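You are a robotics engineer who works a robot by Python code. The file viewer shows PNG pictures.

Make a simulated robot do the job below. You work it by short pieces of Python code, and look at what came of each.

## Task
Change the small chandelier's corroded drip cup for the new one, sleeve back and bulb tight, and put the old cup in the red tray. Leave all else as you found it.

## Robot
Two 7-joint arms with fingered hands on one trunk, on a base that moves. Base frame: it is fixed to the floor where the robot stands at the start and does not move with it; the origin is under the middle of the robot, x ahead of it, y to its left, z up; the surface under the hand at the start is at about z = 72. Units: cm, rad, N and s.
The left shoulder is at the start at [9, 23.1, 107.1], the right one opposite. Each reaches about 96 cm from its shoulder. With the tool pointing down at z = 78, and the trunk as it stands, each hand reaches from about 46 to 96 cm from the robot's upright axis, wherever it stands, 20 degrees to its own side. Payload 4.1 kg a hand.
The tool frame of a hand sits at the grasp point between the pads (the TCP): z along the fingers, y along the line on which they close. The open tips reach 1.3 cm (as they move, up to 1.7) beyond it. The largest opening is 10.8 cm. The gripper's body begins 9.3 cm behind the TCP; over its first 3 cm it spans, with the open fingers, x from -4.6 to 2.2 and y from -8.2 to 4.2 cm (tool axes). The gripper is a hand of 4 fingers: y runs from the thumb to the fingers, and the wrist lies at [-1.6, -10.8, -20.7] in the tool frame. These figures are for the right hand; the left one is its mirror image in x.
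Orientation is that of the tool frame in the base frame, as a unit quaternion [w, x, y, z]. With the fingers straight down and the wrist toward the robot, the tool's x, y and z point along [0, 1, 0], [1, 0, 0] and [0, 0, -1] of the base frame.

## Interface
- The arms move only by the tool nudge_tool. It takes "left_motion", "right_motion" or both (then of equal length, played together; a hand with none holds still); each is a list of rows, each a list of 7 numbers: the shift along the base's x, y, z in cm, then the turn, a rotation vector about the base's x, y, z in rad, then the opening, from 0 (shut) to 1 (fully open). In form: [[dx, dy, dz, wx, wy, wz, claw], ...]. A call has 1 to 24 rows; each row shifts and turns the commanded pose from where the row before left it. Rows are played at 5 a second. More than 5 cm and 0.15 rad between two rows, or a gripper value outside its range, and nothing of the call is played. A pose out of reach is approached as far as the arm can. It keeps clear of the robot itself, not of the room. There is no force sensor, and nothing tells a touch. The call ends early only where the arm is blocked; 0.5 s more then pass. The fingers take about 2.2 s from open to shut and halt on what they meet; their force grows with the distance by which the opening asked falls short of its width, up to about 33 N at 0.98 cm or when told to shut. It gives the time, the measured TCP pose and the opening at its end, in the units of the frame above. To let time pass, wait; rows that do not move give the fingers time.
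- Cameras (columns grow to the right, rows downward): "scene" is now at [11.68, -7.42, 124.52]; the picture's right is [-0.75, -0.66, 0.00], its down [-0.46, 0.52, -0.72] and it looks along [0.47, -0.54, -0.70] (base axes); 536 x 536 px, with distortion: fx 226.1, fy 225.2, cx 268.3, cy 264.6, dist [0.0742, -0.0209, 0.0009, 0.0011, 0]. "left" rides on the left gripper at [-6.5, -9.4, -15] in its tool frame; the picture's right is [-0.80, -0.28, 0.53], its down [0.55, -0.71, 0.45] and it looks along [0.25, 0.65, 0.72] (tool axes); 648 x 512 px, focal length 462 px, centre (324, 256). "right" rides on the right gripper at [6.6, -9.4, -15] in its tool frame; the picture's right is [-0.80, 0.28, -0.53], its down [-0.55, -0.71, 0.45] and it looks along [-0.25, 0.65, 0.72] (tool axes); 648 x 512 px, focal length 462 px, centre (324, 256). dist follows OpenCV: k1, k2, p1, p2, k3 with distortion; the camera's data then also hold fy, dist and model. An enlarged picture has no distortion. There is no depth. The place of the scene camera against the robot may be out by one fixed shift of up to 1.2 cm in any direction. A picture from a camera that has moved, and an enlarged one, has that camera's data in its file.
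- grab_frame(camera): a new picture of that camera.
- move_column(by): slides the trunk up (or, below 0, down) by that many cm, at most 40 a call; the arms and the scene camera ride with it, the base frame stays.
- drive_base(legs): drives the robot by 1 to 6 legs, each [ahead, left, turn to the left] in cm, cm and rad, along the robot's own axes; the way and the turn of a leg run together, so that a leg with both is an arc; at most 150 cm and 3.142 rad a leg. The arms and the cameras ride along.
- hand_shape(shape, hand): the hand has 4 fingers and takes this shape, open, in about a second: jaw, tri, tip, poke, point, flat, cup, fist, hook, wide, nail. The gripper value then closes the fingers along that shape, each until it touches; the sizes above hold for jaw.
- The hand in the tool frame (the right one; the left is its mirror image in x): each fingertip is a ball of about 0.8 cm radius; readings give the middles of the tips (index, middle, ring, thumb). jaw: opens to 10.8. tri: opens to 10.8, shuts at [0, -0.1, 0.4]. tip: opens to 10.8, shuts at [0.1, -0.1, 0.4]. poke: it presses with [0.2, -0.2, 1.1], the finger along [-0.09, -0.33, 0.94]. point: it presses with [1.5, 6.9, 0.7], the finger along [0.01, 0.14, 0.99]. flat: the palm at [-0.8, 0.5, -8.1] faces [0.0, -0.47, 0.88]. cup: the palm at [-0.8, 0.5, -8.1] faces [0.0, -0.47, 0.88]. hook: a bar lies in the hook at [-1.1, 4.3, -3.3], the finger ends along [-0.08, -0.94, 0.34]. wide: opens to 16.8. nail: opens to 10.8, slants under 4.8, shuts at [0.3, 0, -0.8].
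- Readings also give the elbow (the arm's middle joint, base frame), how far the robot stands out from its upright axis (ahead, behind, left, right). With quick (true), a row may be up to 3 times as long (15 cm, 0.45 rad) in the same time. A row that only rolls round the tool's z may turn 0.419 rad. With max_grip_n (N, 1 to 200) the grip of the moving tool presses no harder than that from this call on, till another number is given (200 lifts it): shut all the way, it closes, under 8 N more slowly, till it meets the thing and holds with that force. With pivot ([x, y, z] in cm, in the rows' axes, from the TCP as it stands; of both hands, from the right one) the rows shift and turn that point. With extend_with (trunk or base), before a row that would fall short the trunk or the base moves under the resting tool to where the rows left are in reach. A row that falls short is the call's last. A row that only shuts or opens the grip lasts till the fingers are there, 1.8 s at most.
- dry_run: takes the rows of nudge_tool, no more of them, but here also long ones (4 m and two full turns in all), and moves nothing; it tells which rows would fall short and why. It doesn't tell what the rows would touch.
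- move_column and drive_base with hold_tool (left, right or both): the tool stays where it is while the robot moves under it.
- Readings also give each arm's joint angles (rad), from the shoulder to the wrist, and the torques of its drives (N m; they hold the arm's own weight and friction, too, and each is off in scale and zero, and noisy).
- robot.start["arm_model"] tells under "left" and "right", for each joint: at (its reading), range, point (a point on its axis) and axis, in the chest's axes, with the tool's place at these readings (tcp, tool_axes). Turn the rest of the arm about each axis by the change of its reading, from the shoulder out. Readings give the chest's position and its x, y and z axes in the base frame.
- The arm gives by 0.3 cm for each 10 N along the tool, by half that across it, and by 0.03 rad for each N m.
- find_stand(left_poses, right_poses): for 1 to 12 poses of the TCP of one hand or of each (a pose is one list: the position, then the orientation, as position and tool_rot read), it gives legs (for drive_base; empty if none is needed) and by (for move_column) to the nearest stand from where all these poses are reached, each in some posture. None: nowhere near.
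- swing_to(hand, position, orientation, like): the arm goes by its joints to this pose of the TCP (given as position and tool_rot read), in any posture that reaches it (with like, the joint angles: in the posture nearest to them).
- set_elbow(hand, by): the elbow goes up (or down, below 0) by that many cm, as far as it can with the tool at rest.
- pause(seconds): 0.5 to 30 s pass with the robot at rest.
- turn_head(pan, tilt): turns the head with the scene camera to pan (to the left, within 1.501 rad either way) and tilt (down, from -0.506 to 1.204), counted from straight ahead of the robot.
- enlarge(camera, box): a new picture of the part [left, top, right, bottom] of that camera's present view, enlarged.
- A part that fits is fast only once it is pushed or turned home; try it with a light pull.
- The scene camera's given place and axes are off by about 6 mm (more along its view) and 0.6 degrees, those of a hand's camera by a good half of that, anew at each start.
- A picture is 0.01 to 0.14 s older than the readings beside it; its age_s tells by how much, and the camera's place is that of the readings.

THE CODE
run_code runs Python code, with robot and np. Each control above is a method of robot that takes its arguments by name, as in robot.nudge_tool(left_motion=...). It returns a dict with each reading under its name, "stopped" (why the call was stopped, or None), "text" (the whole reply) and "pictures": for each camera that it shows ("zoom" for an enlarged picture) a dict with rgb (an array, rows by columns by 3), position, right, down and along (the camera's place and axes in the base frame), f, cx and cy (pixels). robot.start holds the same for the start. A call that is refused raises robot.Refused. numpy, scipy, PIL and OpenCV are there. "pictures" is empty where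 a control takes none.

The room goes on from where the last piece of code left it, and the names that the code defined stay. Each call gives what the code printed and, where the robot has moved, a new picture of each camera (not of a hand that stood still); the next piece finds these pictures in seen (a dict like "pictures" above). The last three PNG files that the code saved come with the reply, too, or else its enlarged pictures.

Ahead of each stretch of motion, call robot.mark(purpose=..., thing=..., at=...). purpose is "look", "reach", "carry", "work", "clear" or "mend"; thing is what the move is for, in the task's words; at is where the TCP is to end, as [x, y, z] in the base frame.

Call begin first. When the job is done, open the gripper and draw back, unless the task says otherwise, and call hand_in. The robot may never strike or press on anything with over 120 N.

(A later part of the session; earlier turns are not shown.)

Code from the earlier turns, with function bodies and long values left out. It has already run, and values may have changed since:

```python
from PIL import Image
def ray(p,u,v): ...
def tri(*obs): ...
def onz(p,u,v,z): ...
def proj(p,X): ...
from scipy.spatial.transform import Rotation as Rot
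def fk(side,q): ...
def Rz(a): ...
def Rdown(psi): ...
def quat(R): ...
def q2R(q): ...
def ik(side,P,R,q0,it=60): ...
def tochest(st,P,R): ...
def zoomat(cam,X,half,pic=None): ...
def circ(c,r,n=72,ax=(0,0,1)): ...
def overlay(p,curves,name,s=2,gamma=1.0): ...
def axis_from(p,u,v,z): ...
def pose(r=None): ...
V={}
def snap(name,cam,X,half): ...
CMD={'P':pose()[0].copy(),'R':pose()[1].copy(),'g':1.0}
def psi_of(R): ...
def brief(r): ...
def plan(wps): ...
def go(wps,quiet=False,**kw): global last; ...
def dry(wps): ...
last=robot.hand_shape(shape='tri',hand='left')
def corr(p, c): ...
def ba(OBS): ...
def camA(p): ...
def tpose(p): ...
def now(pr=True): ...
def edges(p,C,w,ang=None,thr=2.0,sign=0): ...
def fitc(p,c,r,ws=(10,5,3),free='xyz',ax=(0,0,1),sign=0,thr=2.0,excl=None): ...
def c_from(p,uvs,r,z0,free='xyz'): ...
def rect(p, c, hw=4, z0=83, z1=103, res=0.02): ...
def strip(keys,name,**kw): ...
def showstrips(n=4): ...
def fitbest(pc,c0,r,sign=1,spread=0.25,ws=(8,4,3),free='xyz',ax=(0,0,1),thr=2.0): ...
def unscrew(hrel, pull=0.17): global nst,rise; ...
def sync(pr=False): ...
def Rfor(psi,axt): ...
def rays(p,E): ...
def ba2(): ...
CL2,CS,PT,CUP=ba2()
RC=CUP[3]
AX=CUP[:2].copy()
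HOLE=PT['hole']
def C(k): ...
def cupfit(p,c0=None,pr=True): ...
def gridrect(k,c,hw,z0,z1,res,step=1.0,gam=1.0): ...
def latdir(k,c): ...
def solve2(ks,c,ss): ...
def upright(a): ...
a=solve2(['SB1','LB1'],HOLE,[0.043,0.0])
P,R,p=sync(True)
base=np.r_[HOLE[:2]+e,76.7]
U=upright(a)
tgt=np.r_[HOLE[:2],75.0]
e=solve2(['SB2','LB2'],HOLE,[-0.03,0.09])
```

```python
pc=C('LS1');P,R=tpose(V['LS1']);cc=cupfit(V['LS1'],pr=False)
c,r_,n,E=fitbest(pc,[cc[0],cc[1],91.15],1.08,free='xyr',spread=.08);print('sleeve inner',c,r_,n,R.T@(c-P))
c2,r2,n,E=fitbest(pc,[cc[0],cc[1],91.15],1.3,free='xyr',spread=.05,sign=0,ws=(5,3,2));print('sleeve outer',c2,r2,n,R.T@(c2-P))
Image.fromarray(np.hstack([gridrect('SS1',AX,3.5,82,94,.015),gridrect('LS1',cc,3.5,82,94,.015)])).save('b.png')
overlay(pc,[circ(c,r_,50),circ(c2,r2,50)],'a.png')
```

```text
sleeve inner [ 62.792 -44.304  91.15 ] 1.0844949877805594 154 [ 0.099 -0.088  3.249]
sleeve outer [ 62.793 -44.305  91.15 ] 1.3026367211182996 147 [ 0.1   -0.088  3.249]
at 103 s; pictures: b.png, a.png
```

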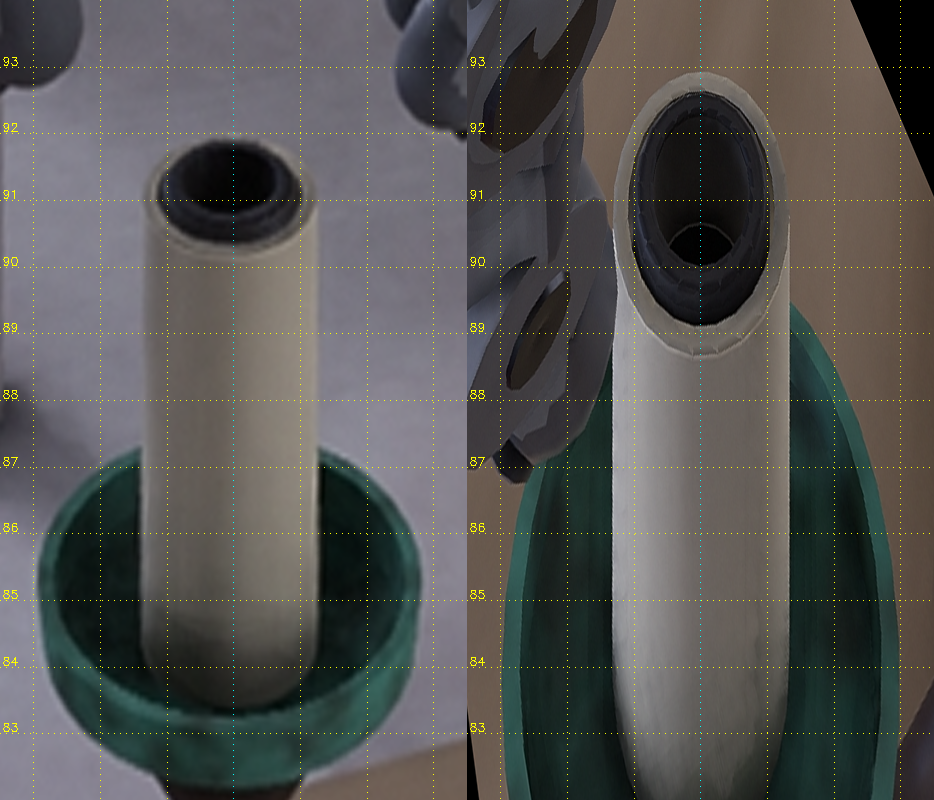

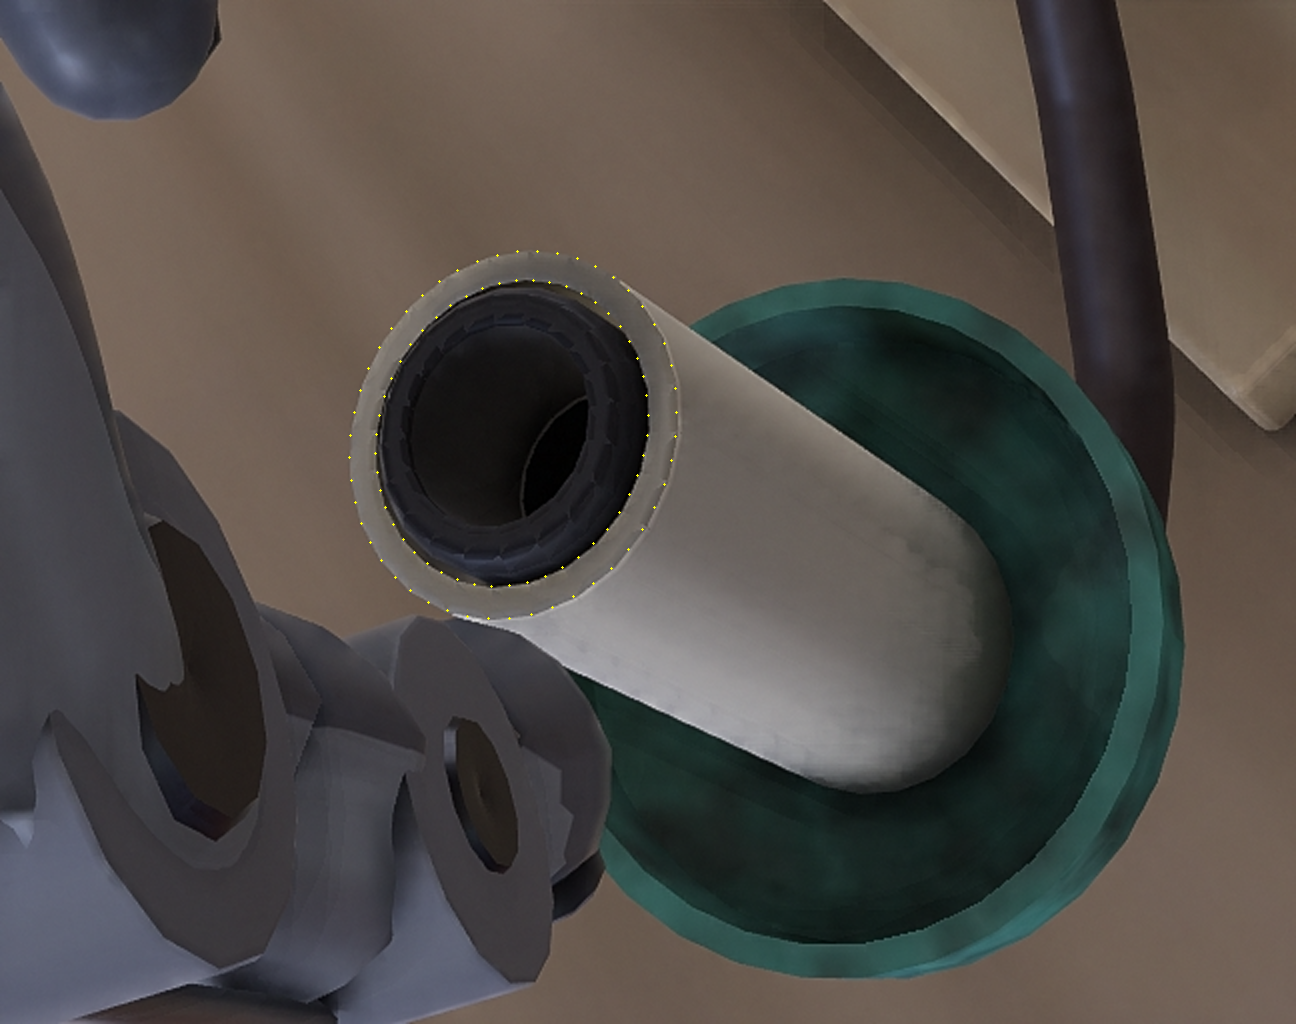

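```python
P,R=tpose(V['LS1'])
d=R@np.array([0.09,-0.03,0])
go([(CMD['P']+d+[0,0,-4.9],None,.36,2.0)],quiet=True)
go([(None,None,0.0)],max_grip_n=8)
snap('LS2','left',[*AX,87],100);snap('SS2','scene',[*AX,90],45)
cc=cupfit(V['LS2'])
Image.fromarray(np.hstack([gridrect('SS2',AX,3.5,82,94,.015),gridrect('LS2',cc,3.5,82,94,.015)])).save('b.png')
```

```text
t 105.1 P [ 62.88 -44.32  89.73] psi -124.8 z [ 0.004 -0.001 -1.   ] w 1.83 stop None
  q [1.51, 1.3, -1.698, 1.607, 2.21, -0.672, -0.7] tq [20.62, 7.4, 10.25, -1.5, -0.57, 0.55, 0.07] el [65.85, -4.33, 123.56] chest [5.13, 5.64, 114.17]
  tips [[-1.01, 1.45, 0.4], [0.91, 1.48, 0.48], [2.72, -0.66, -6.01], [0.05, -2.09, 0.25]]
cup [ 62.78  -44.37   85.431] 104 tool [ 0.018 -0.113  4.194] P [ 62.694 -44.451  89.625] psi -124.93 [ 0.001 -0.    -1.   ]
at 105 s; pictures: scene, left, b.png
```

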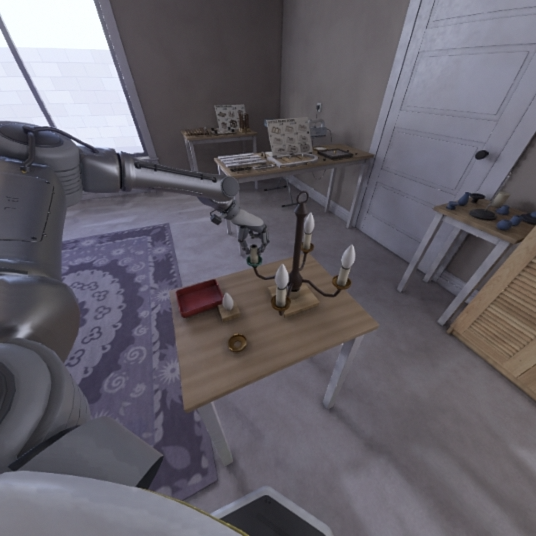

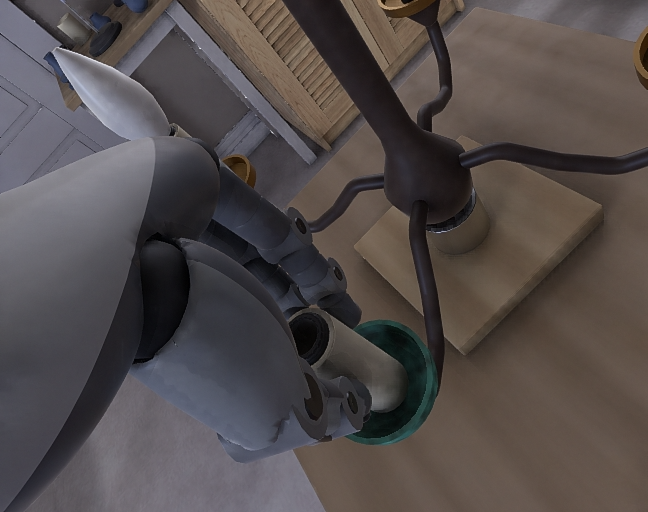

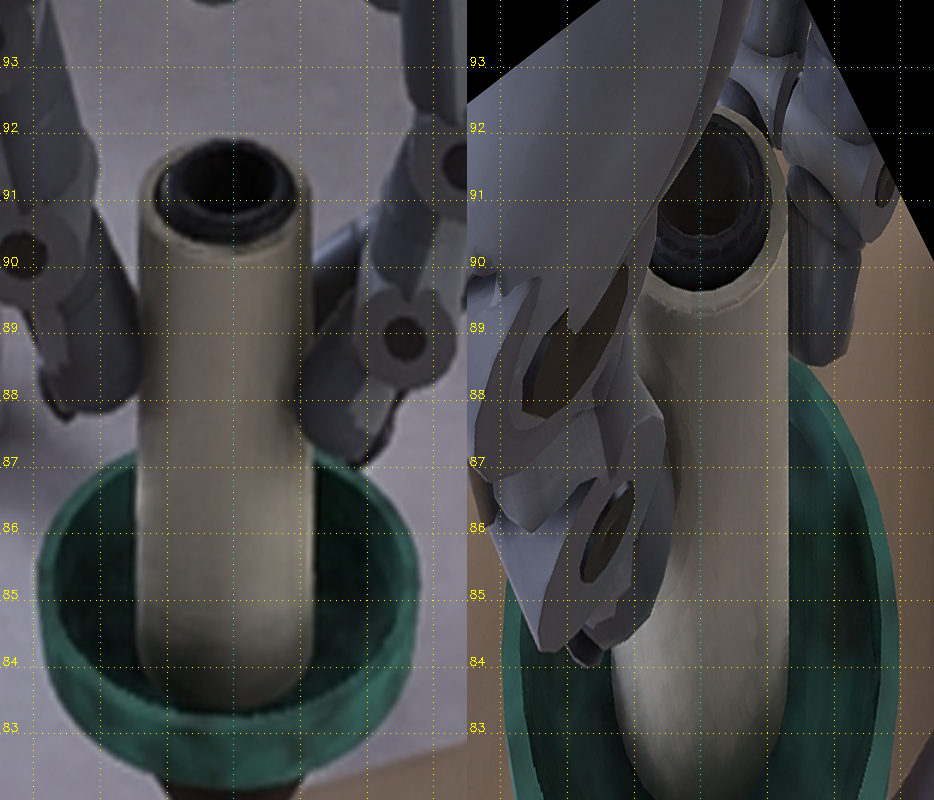

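```python
robot.mark(purpose='carry',thing='sleeve, off the socket to the table',at=[57,-17.5,77.2])
PS,RS,_=sync()
d=RS@np.array([0.0,0.08,0])
go([(CMD['P']+d+[0,0,0.6],None,None),(CMD['P']+d+[0,0,8.3],None,None,1.0)])
snap('LS3','left',[*AX,91],100);snap('SS3','scene',[*AX,93],45)
cc=cupfit(V['LS3'])
Image.fromarray(np.hstack([gridrect('SS3',AX,3.5,82,102,.02),gridrect('LS3',cc,3.5,82,102,.02)])).save('b.png')
```

```text
t 107.4 P [ 62.75 -44.35  97.91] psi -124.8 z [ 0.004 -0.001 -1.   ] w 1.75 stop None
  q [1.625, 1.353, -1.655, 1.613, 2.222, -0.815, -0.639] tq [20.99, 5.15, 10.69, -3.11, -0.37, 0.59, 0.09] el [65.81, -2.71, 126.61] chest [5.13, 5.66, 114.2]
  tips [[-1.0, 1.42, 0.55], [1.01, 1.46, 0.42], [2.72, -0.38, -7.05], [0.05, -1.95, 0.32]]
cup [ 62.905 -44.42   85.426] 137 tool [-0.047 -0.12  12.488] P [ 62.821 -44.531  97.913] psi -124.76 [ 0.004 -0.001 -1.   ]
at 107 s; pictures: scene, left, b.png
```

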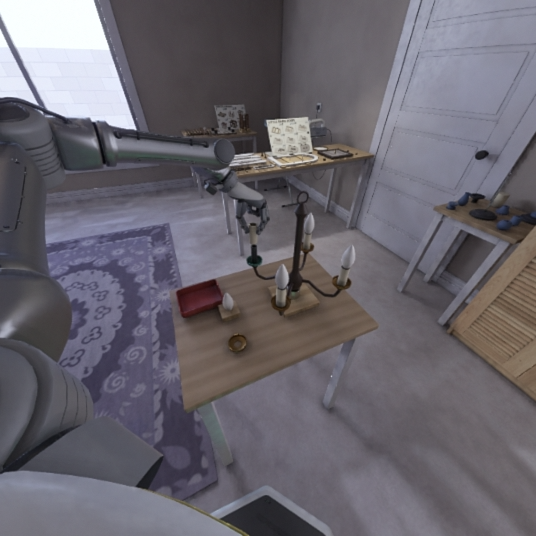

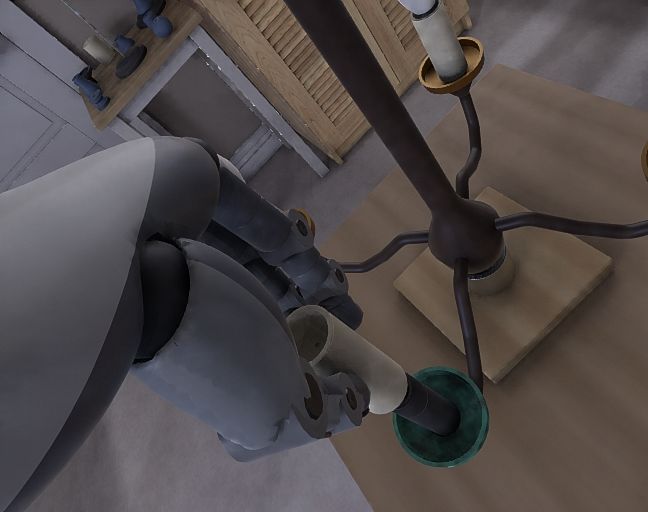

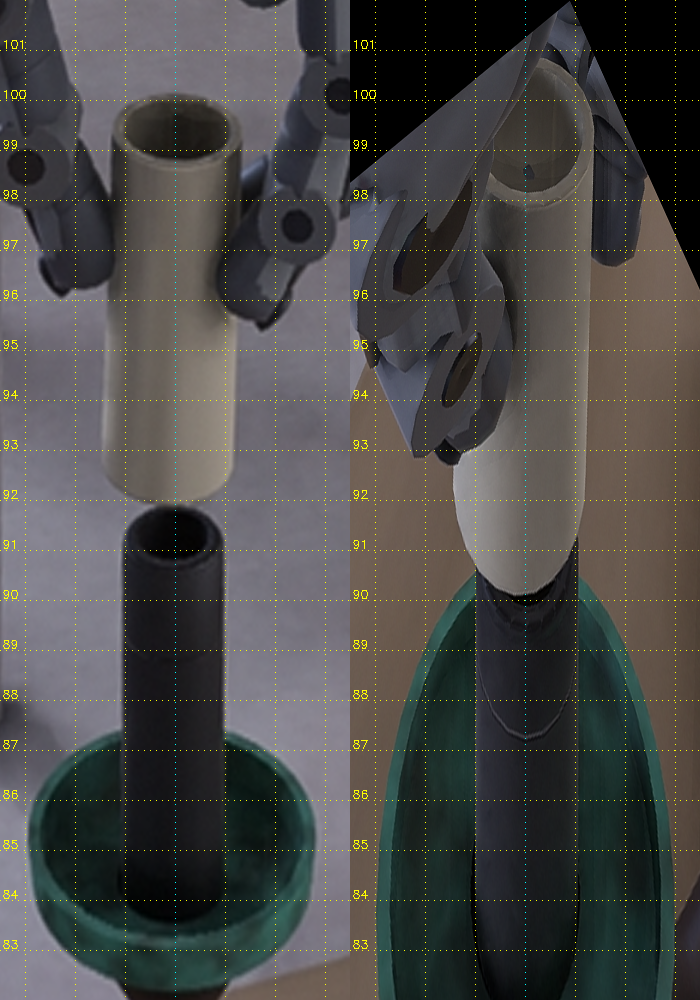

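```python
def zalong(p,u,v,xy):
    o,d=ray(p,u,v);t=((np.array(xy)-o[:2])@d[:2])/(d[:2]@d[:2]);return o[2]+t*d[2]
print(zalong(C('SB4'),331,311,PT['B'][:2]),zalong(C('SB4'),334,334,PT['B'][:2]),zalong(C('SB4'),226,344,PT['C'][:2]),zalong(C('SB4'),234,366,PT['C'][:2]))
Image.fromarray(np.hstack([gridrect('SB4',PT['B'],1.5,70,76,.01),gridrect('SB4',PT['C'],1.5,70,76,.01),gridrect('L3b',PT['B'],1.5,70,76,.01),gridrect('L1b',PT['C'],1.5,70,76,.01)])).save('a.png')
pc=C('L3c');c0=c_from(pc,[(124,275),(300,124),(455,240),(270,381),(400,335)],RC,73.2);print(c0)
c,r_,n,E=fitbest(pc,c0,RC,spread=.1,ws=(5,3,2));print('new rim',c,n)
NEW=c.copy()
ps=C('S3c');c2,r2,n2,E=fitbest(ps,c,RC,spread=.1,ws=(4,3,2),free='xyr');print('scene',c2,r2,n2)
Image.fromarray(np.hstack([gridrect('L3c',NEW,3.5,68,78,.0125,gam=.7),gridrect('S3c',NEW,3.5,68,78,.0125,gam=.7)])).save('b.png')
```

```text
73.59540667173462 71.52924008626 73.76820408098644 71.72065881272718
[ 47.93  -24.414  72.944]
new rim [ 47.807 -24.373  72.786] 144
scene [ 47.968 -24.426  72.786] 2.6332145174552792 124
at 107 s; pictures: a.png, b.png
```

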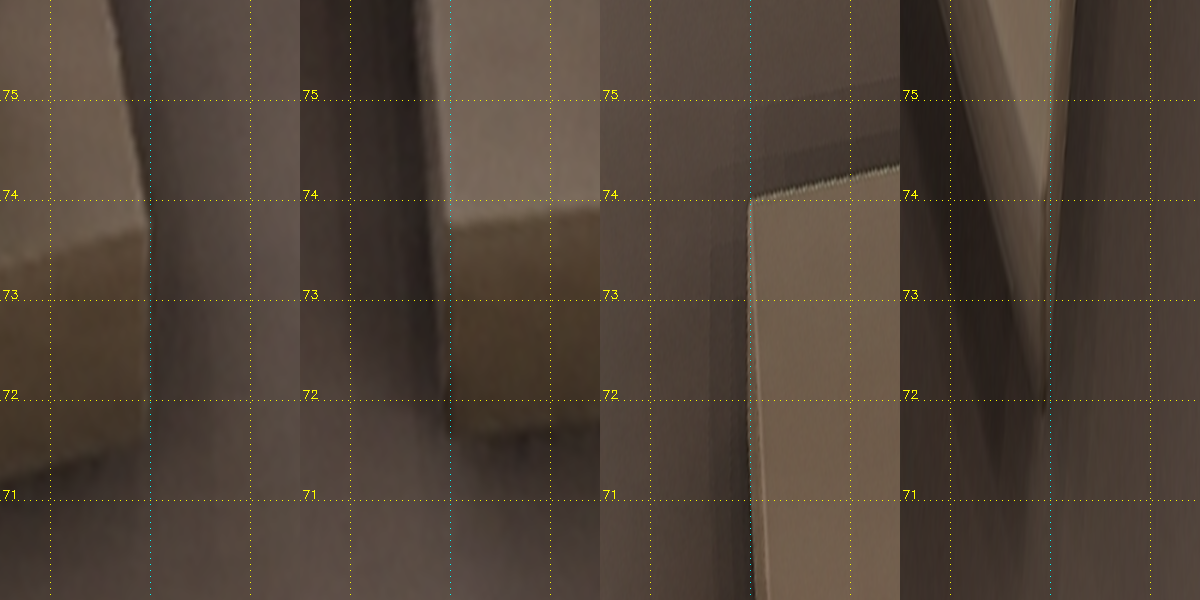

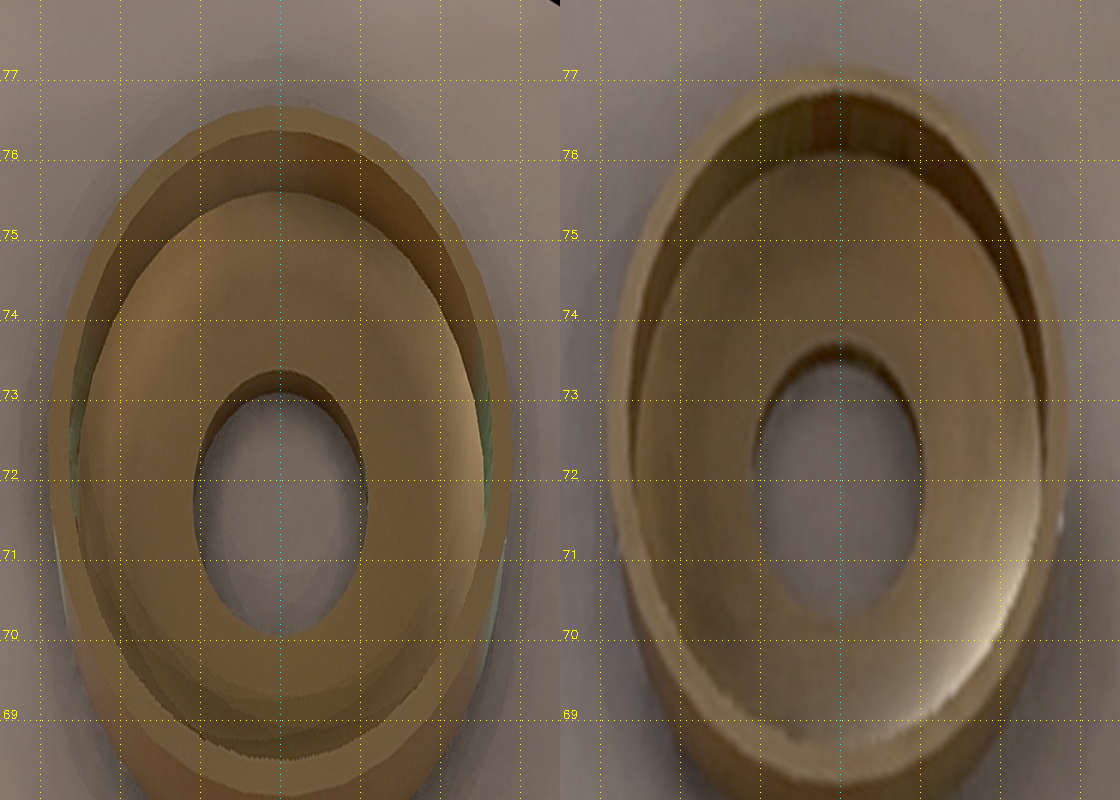

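```python
ZT=71.6
a=solve2(['SS3','LS3'],AX,[-0.02,-0.027]);print(a)
P,R,p=sync(True);U=upright(a)
SP=np.array([57,-17.5])
go([([61.5,-38,98],None,None),([58,-23,91],U@R,None,4),([*SP,83],None,None),([*SP,77.5],None,None,2.0)])
snap('LT1','left',[*SP,74],100);snap('ST1','scene',[*SP,75],45)
Image.fromarray(np.hstack([gridrect('ST1',SP,3.5,68,82,.02),gridrect('LT1',SP,3.5,68,82,.02)])).save('b.png')
```

```text
[0.027 0.004]
sync [ 62.821 -44.531  97.913] [ 62.75 -44.35  97.91] psi -124.78 [ 0.004 -0.001 -1.   ]
t 110.5 P [ 57.04 -17.43  77.49] psi -124.9 z [-0.025 -0.005 -1.   ] w 1.72 stop None
  q [1.299, 1.749, -2.04, 2.281, 1.758, -0.185, -0.609] tq [11.46, 7.48, 7.31, 2.15, -0.49, 0.84, 0.04] el [66.91, 13.72, 123.51] chest [5.17, 5.73, 114.35]
  tips [[-1.0, 1.42, 0.55], [1.07, 1.4, 0.4], [2.72, -0.38, -7.05], [0.05, -1.95, 0.32]]
at 110 s; pictures: scene, left, b.png
```

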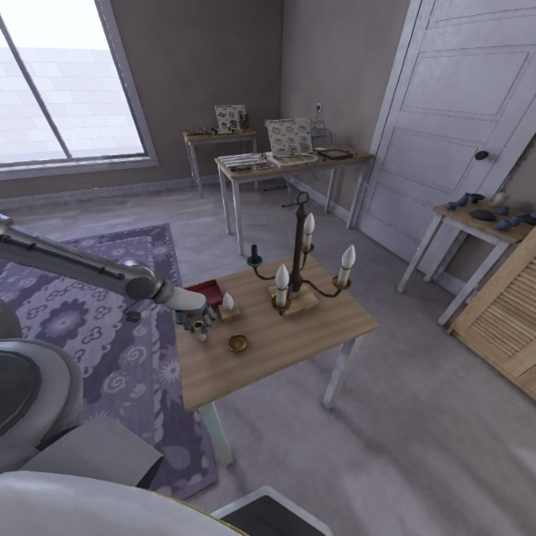

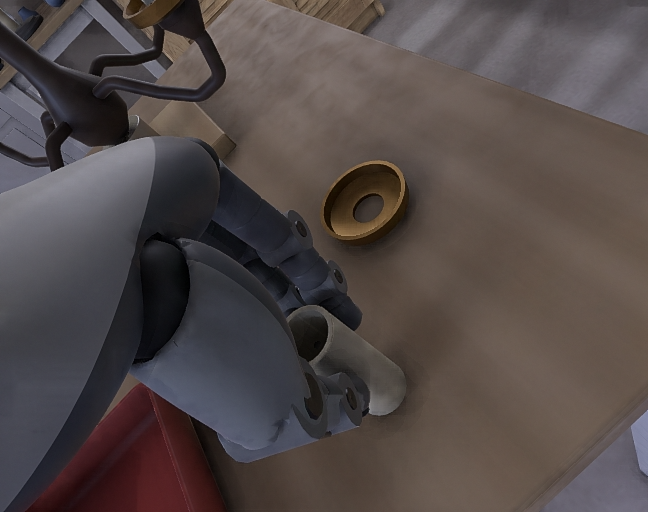

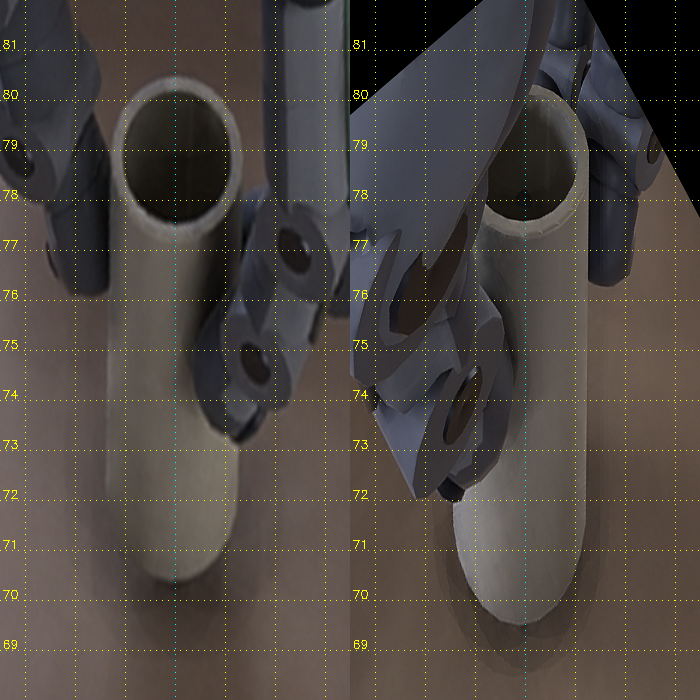

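```python
snap('LN1','left',NEW,60)
c,r_,n,E=fitbest(C('LN1'),NEW,RC,spread=.15,ws=(8,4,2));print('new rim',c,n)
go([(CMD['P']+[0,0,-0.7],None,None,0.35)])
snap('LT2','left',[*SP,74],100);snap('ST2','scene',[*SP,75],45)
Image.fromarray(np.hstack([gridrect('ST2',SP,3.5,68,82,.02),gridrect('LT2',SP,3.5,68,82,.02)])).save('b.png')
now()[0]
```

```text
new rim [ 48.009 -24.378  72.891] 121
t 111.4 P [ 57.03 -17.29  76.82] psi -124.7 z [-0.025 -0.005 -1.   ] w 1.6 stop None
  q [1.286, 1.733, -2.047, 2.271, 1.735, -0.164, -0.595] tq [11.0, 7.74, 7.24, 1.21, -0.42, 0.54, -0.05] el [67.15, 12.85, 123.4] chest [5.14, 5.77, 114.35]
  tips [[-1.02, 1.29, 0.53], [1.07, 1.4, 0.4], [2.72, -0.38, -7.05], [0.05, -1.95, 0.32]]
true P [ 56.846 -17.413  76.769] psi -124.78 z [-0.024 -0.004 -1.   ] | cmd [ 57.  -17.5  76.8] -124.77 [-0.023 -0.005 -1.   ]
at 111 s; pictures: scene, left, b.png
```

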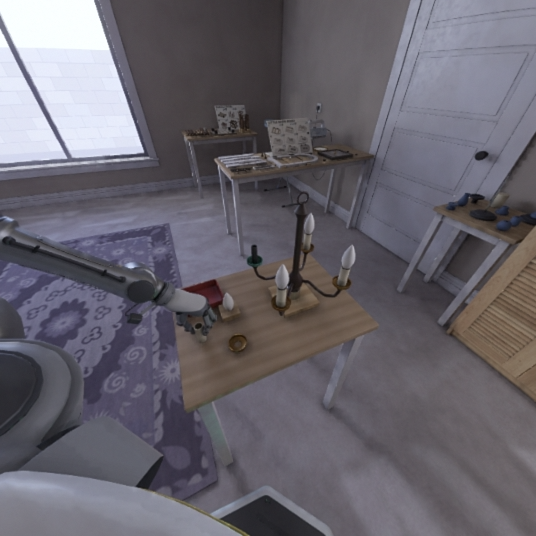

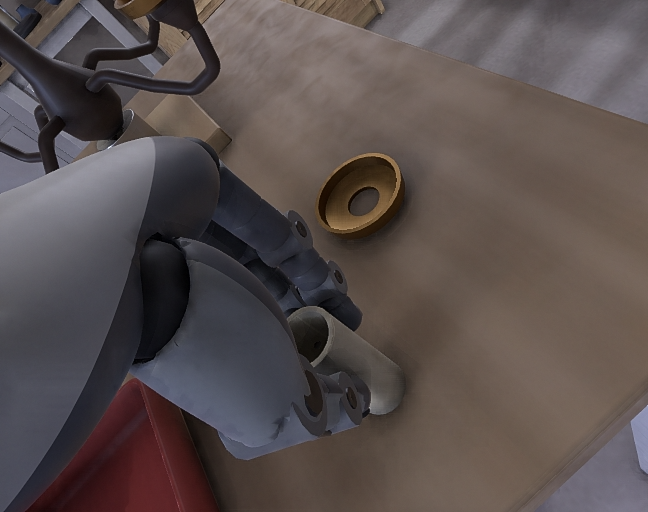

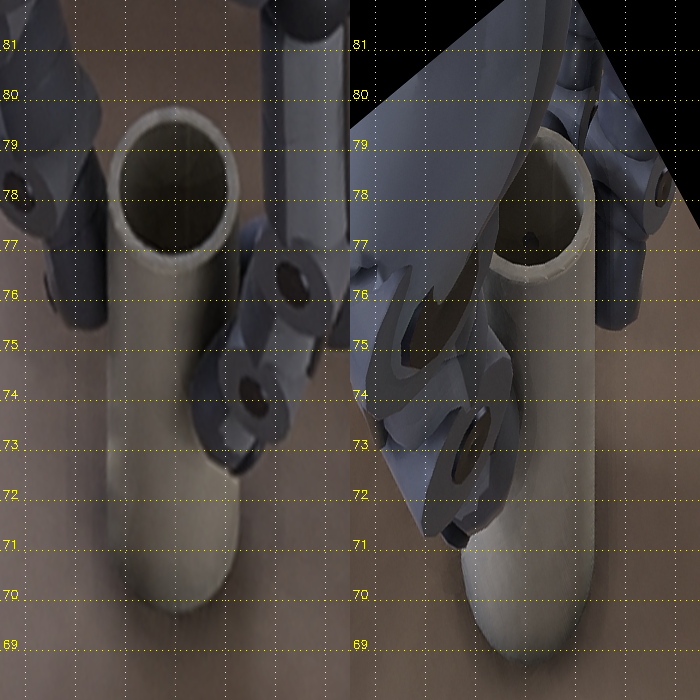

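```python
PSL,RSL,_=sync()
robot.mark(purpose='clear',thing='sleeve standing on the table',at=[57,-17.5,84])
go([(None,None,.24),(None,None,.38),(CMD['P']+[0,0,7],Rdown(-125),None,2.5)],quiet=True)
robot.mark(purpose='reach',thing='corroded drip cup',at=[62.9,-44.3,85.8])
go([([58.5,-24,91],None,.5,4),([61.5,-38,96],None,.68,4),([*AX,95],None,.74),([*AX,88.5],None,None,2.5)])
snap('LC1','left',[*AX,86],110);snap('SC1','scene',[*AX,87],45);snap('ST3','scene',[*SP,75],45)
cc=cupfit(V['LC1'])
Image.fromarray(np.hstack([gridrect('SC1',AX,6,82,94,.02),gridrect('LC1',cc,5,82,94,.02)])).save('b.png')
Image.fromarray(V['ST3']['rgb']).save('a.png')
```

```text
t 117.0 P [ 63.   -44.41  88.4 ] psi -125.2 z [ 0. -0. -1.] w 7.8 stop None
  q [1.491, 1.283, -1.696, 1.585, 2.225, -0.668, -0.73] tq [22.01, 7.36, 9.75, -1.78, -0.43, 0.65, 0.06] el [66.23, -4.95, 122.72] chest [5.16, 5.67, 114.34]
  tips [[-0.97, 4.73, 0.43], [0.9, 4.68, 0.39], [2.73, -0.73, -5.99], [0.56, -4.79, 0.28]]
cup [ 62.818 -44.332  85.436] 134 tool [-0.187 -0.179  3.029] P [ 62.866 -44.587  88.465] psi -125.25 [ 0.001  0.    -1.   ]
at 117 s; pictures: scene, left, b.png, a.png
```

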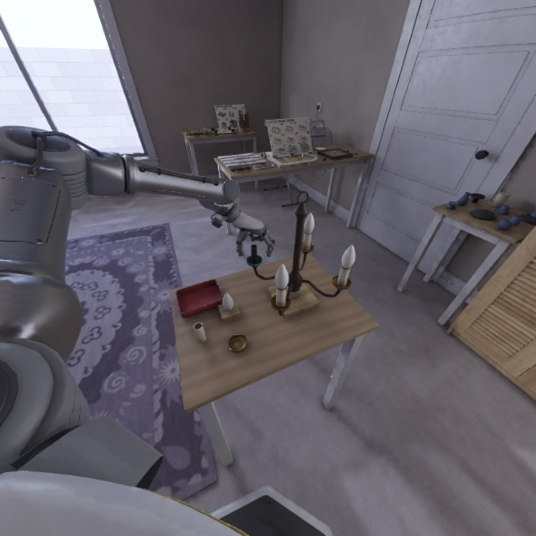

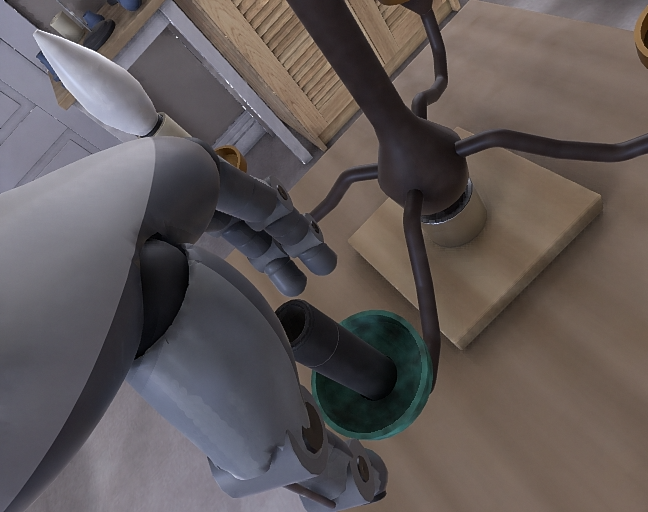

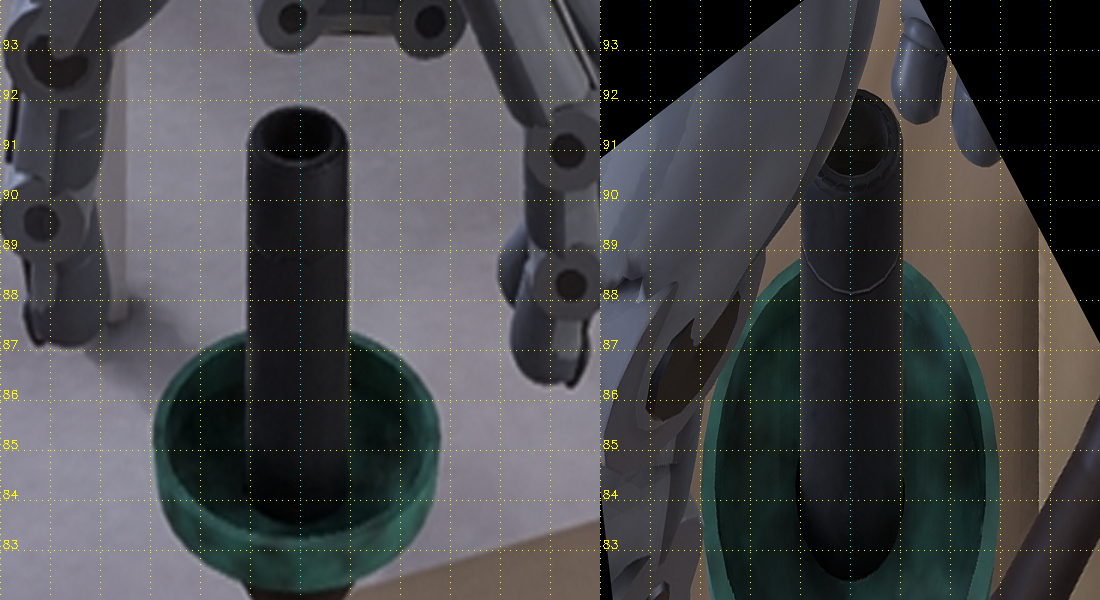

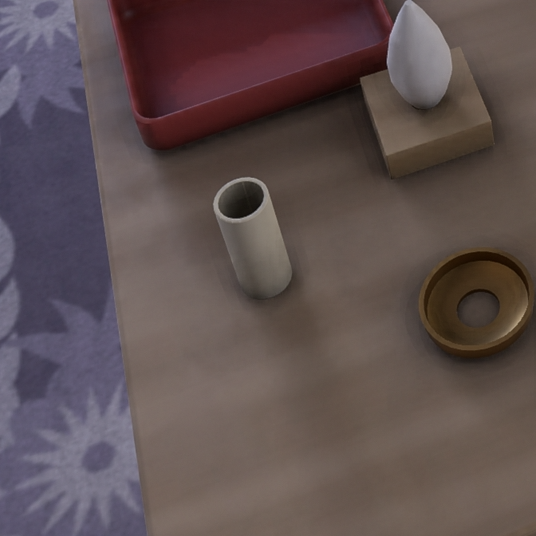

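```python
P,R=tpose(V['LC1'])
d=R@np.array([-0.19,-0.13,0])
go([(CMD['P']+d+[0,0,-2.7],None,.66,1.4)],quiet=True)
go([(None,None,0.0)],max_grip_n=8)
snap('LC2','left',[*AX,85],130);snap('SC2','scene',[*AX,87],45)
cc=cupfit(V['LC2'])
Image.fromarray(np.hstack([gridrect('SC2',AX,6,81,93,.02),gridrect('LC2',cc,5,81,93,.02)])).save('b.png')
```

```text
t 119.2 P [ 62.95 -44.28  85.83] psi -125.2 z [ 0. -0. -1.] w 5.21 stop None
  q [1.456, 1.262, -1.714, 1.573, 2.231, -0.623, -0.761] tq [22.33, 8.38, 10.43, -1.87, -0.36, 0.6, -0.03] el [66.22, -5.38, 122.03] chest [5.13, 5.71, 114.39]
  tips [[-1.0, 3.26, 0.52], [0.84, 3.49, 0.29], [2.64, -0.8, -6.19], [0.35, -3.47, 0.26]]
cup [ 62.757 -44.389  85.376] 71 tool [-0.053  0.012  0.389] P [ 62.806 -44.41   85.764] psi -125.30 [ 0.001 -0.    -1.   ]
at 119 s; pictures: scene, left, b.png
```

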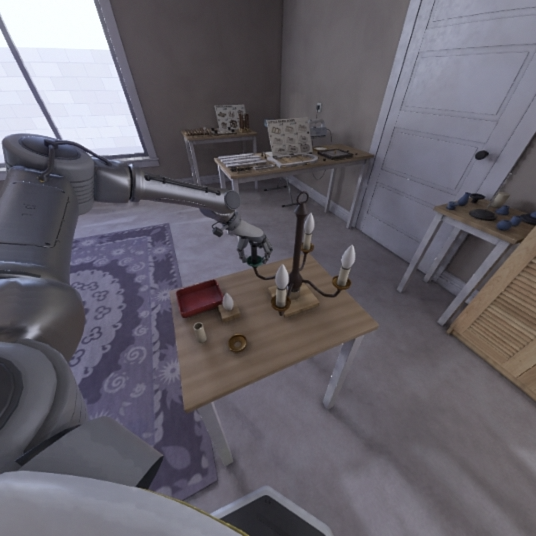

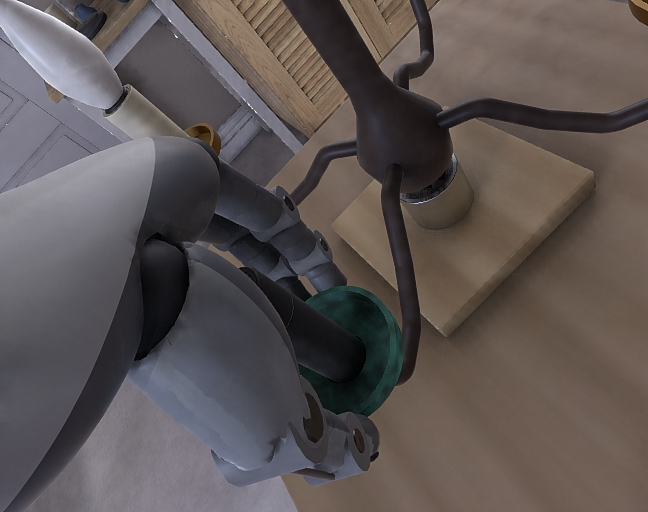

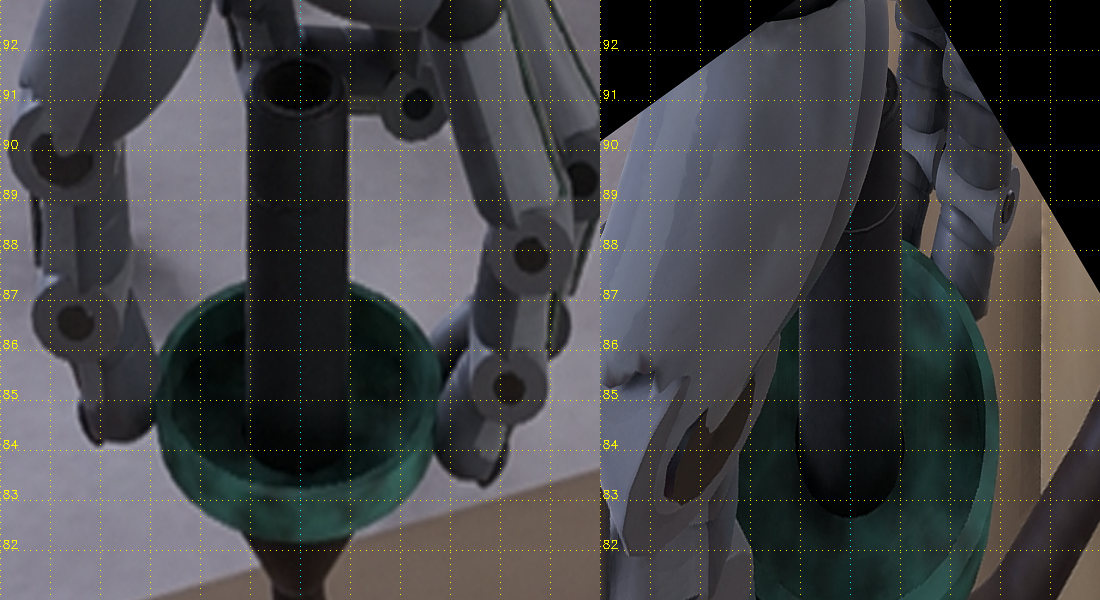

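```python
robot.mark(purpose='carry',thing='corroded drip cup, off the socket to the red tray',at=[71,-25.4,74])
PC,RCUP,_=sync()
go([(CMD['P']+[0,0,2.1],None,None,0.7)])
snap('LC3','left',[*AX,87],130);snap('SC3','scene',[*AX,87],45)
cc=cupfit(V['LC3'],[*AX,87.5])
Image.fromarray(np.hstack([gridrect('SC3',AX,6,81,93,.02),gridrect('LC3',cc,5,81,93,.02)])).save('b.png')
```

```text
t 120.3 P [ 62.84 -44.27  87.8 ] psi -125.2 z [ 0.002 -0.001 -1.   ] w 5.04 stop None
  q [1.484, 1.283, -1.705, 1.59, 2.224, -0.651, -0.735] tq [22.11, 7.12, 10.79, -2.59, -0.32, 0.57, 0.12] el [66.37, -5.02, 122.89] chest [5.13, 5.7, 114.38]
  tips [[-0.91, 3.18, 0.44], [1.02, 3.19, 0.35], [2.63, -0.46, -7.09], [0.35, -3.47, 0.26]]
cup [ 62.717 -44.349  87.309] 67 tool [-0.026  0.006  0.505] P [ 62.741 -44.359  87.814] psi -125.36 [ 0.002 -0.    -1.   ]
at 120 s; pictures: scene, left, b.png
```

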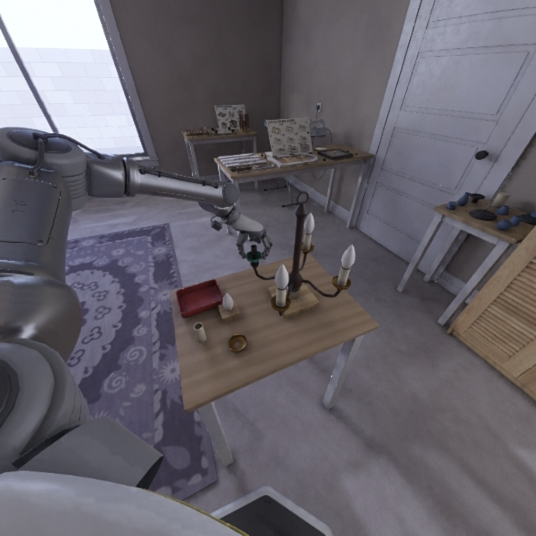

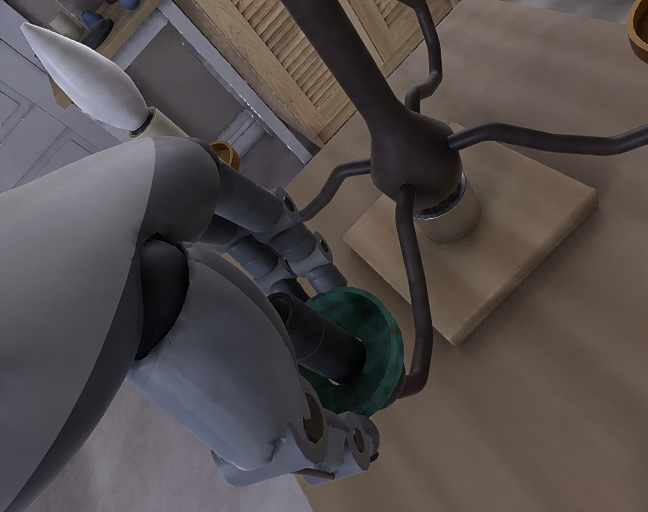

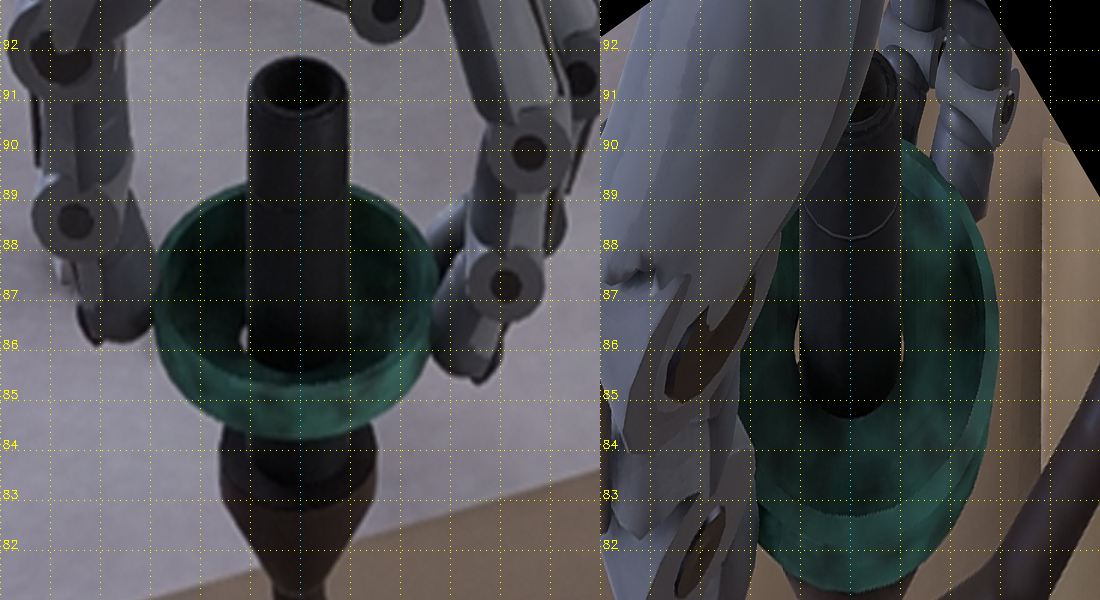

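```python
l=latdir('SC3',AX)*0.06
go([(CMD['P']+[l[0],l[1],1],None,None,1.0),(CMD['P']+[l[0],l[1],6.6],None,None,0.95)],quiet=True)
snap('LC4','left',[*AX,91],130);snap('SC4','scene',[*AX,91],45);brief(last)
snap('SY','scene',[71.5,-25.4,73],45)
Image.fromarray(np.hstack([gridrect('SC4',AX,6,81,98,.025),gridrect('LC4',AX,5,81,98,.025)])).save('b.png')
Image.fromarray(V['SY']['rgb']).resize((1072,1072),Image.BICUBIC).save('a.png')
```

```text
t 122.4 P [ 63.01 -44.22  94.44] psi -125.2 z [ 0.002 -0.001 -1.   ] w 5.04 stop None
  q [1.574, 1.332, -1.674, 1.611, 2.225, -0.756, -0.677] tq [20.46, 6.56, 10.56, -1.95, -0.39, 0.56, 0.09] el [65.81, -3.38, 125.54] chest [5.11, 5.62, 114.44]
  tips [[-0.91, 3.18, 0.44], [0.93, 3.21, 0.41], [2.77, -0.43, -7.13], [0.35, -3.47, 0.26]]
at 122 s; pictures: scene, left, b.png, a.png
```

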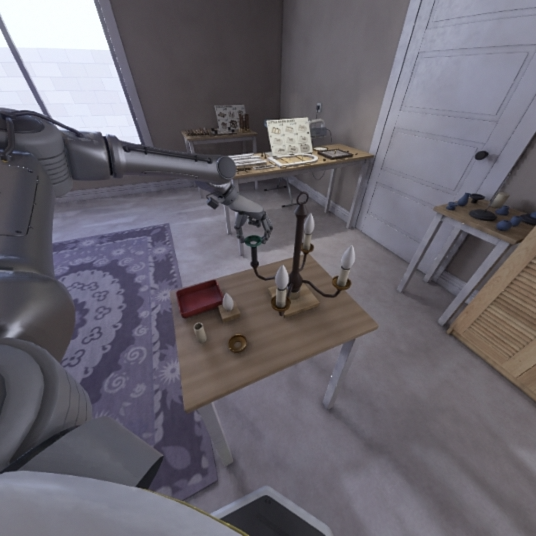

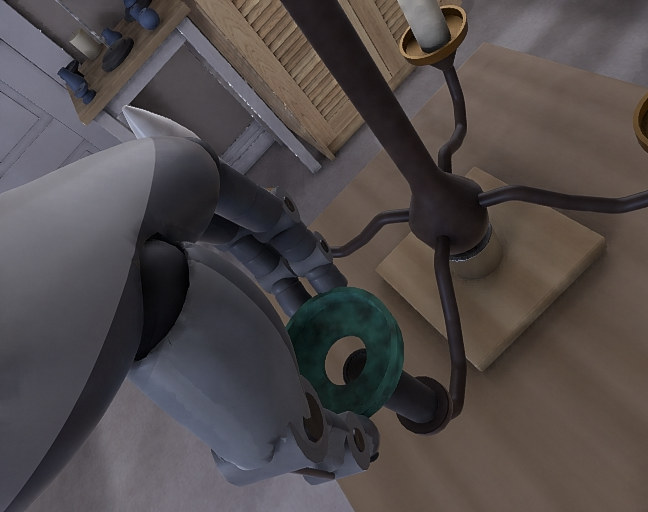

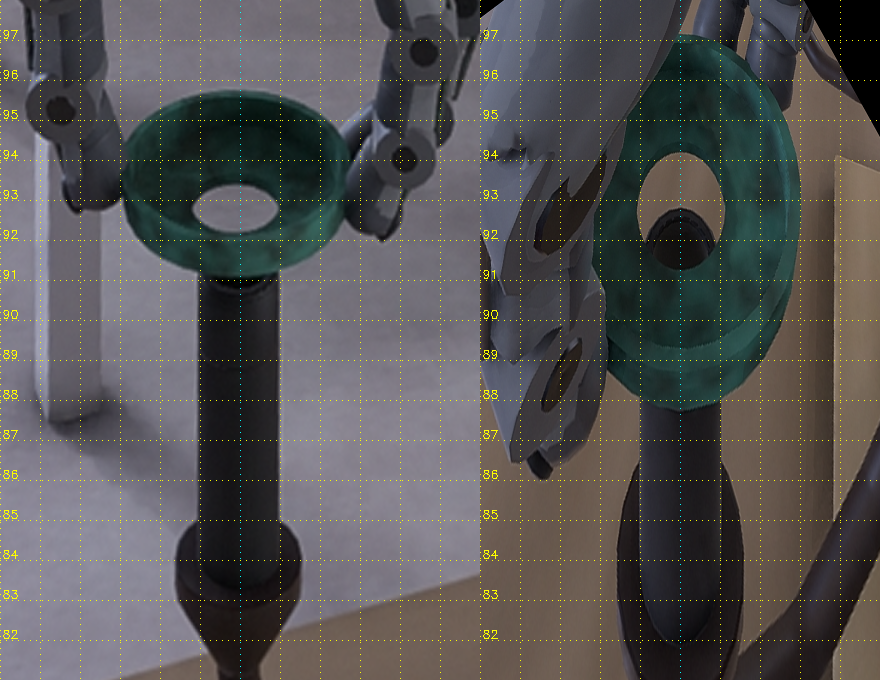

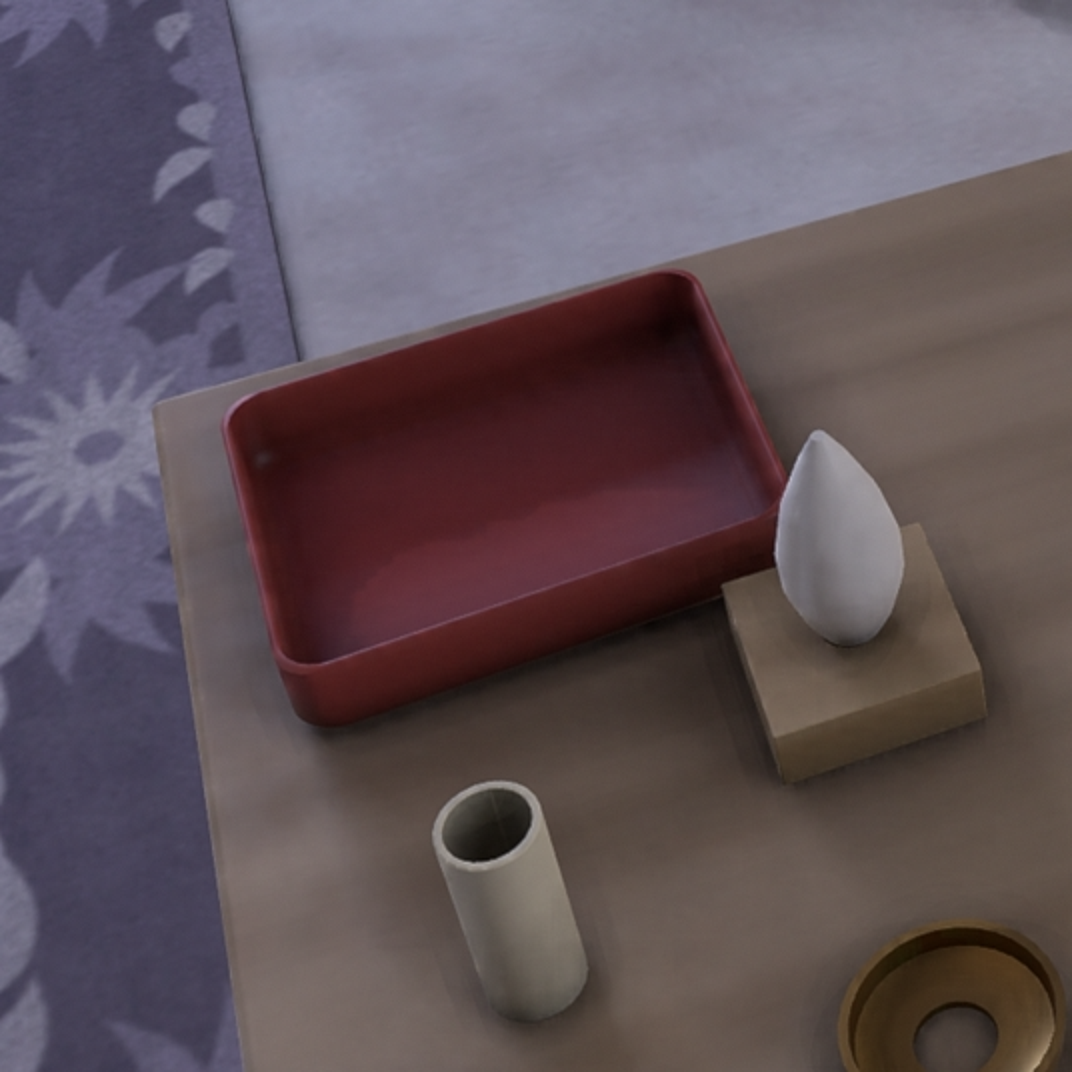

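```python
ps=C('SY');cs_=[onz(ps,u/2,v/2,74.5) for u,v in[(228,408),(692,272),(800,500),(288,668)]];print(cs_);TR=np.mean(cs_,0)[:2];print(TR)
sync()
go([([65,-39,95],None,None),([70,-29,89],Rdown(-120),None,4),([*TR,81],None,None),([*TR,74.8],None,None,2.1)])
snap('LY1','left',[*TR,73],170);snap('SY1','scene',[*TR,74],45)
```

```text
[array([ 78.912, -20.103,  74.5  ]), array([ 74.451, -33.915,  74.5  ]), array([ 63.821, -30.87 ,  74.5  ]), array([ 68.297, -16.833,  74.5  ])]
[ 71.37 -25.43]
t 126.0 P [ 71.43 -25.32  74.83] psi -120.0 z [ 0.002  0.001 -1.   ] w 5.04 stop None
  q [1.126, 1.531, -1.696, 1.649, 2.468, -0.503, -1.216] tq [15.11, 10.86, 9.17, -1.5, -0.12, 0.35, 0.05] el [68.2, 6.66, 118.83] chest [5.14, 5.85, 114.11]
  tips [[-0.91, 3.18, 0.44], [0.93, 3.21, 0.41], [2.77, -0.43, -7.13], [0.35, -3.47, 0.26]]
at 126 s; pictures: scene, left, 229_zoom.png, 231_zoom.png
```

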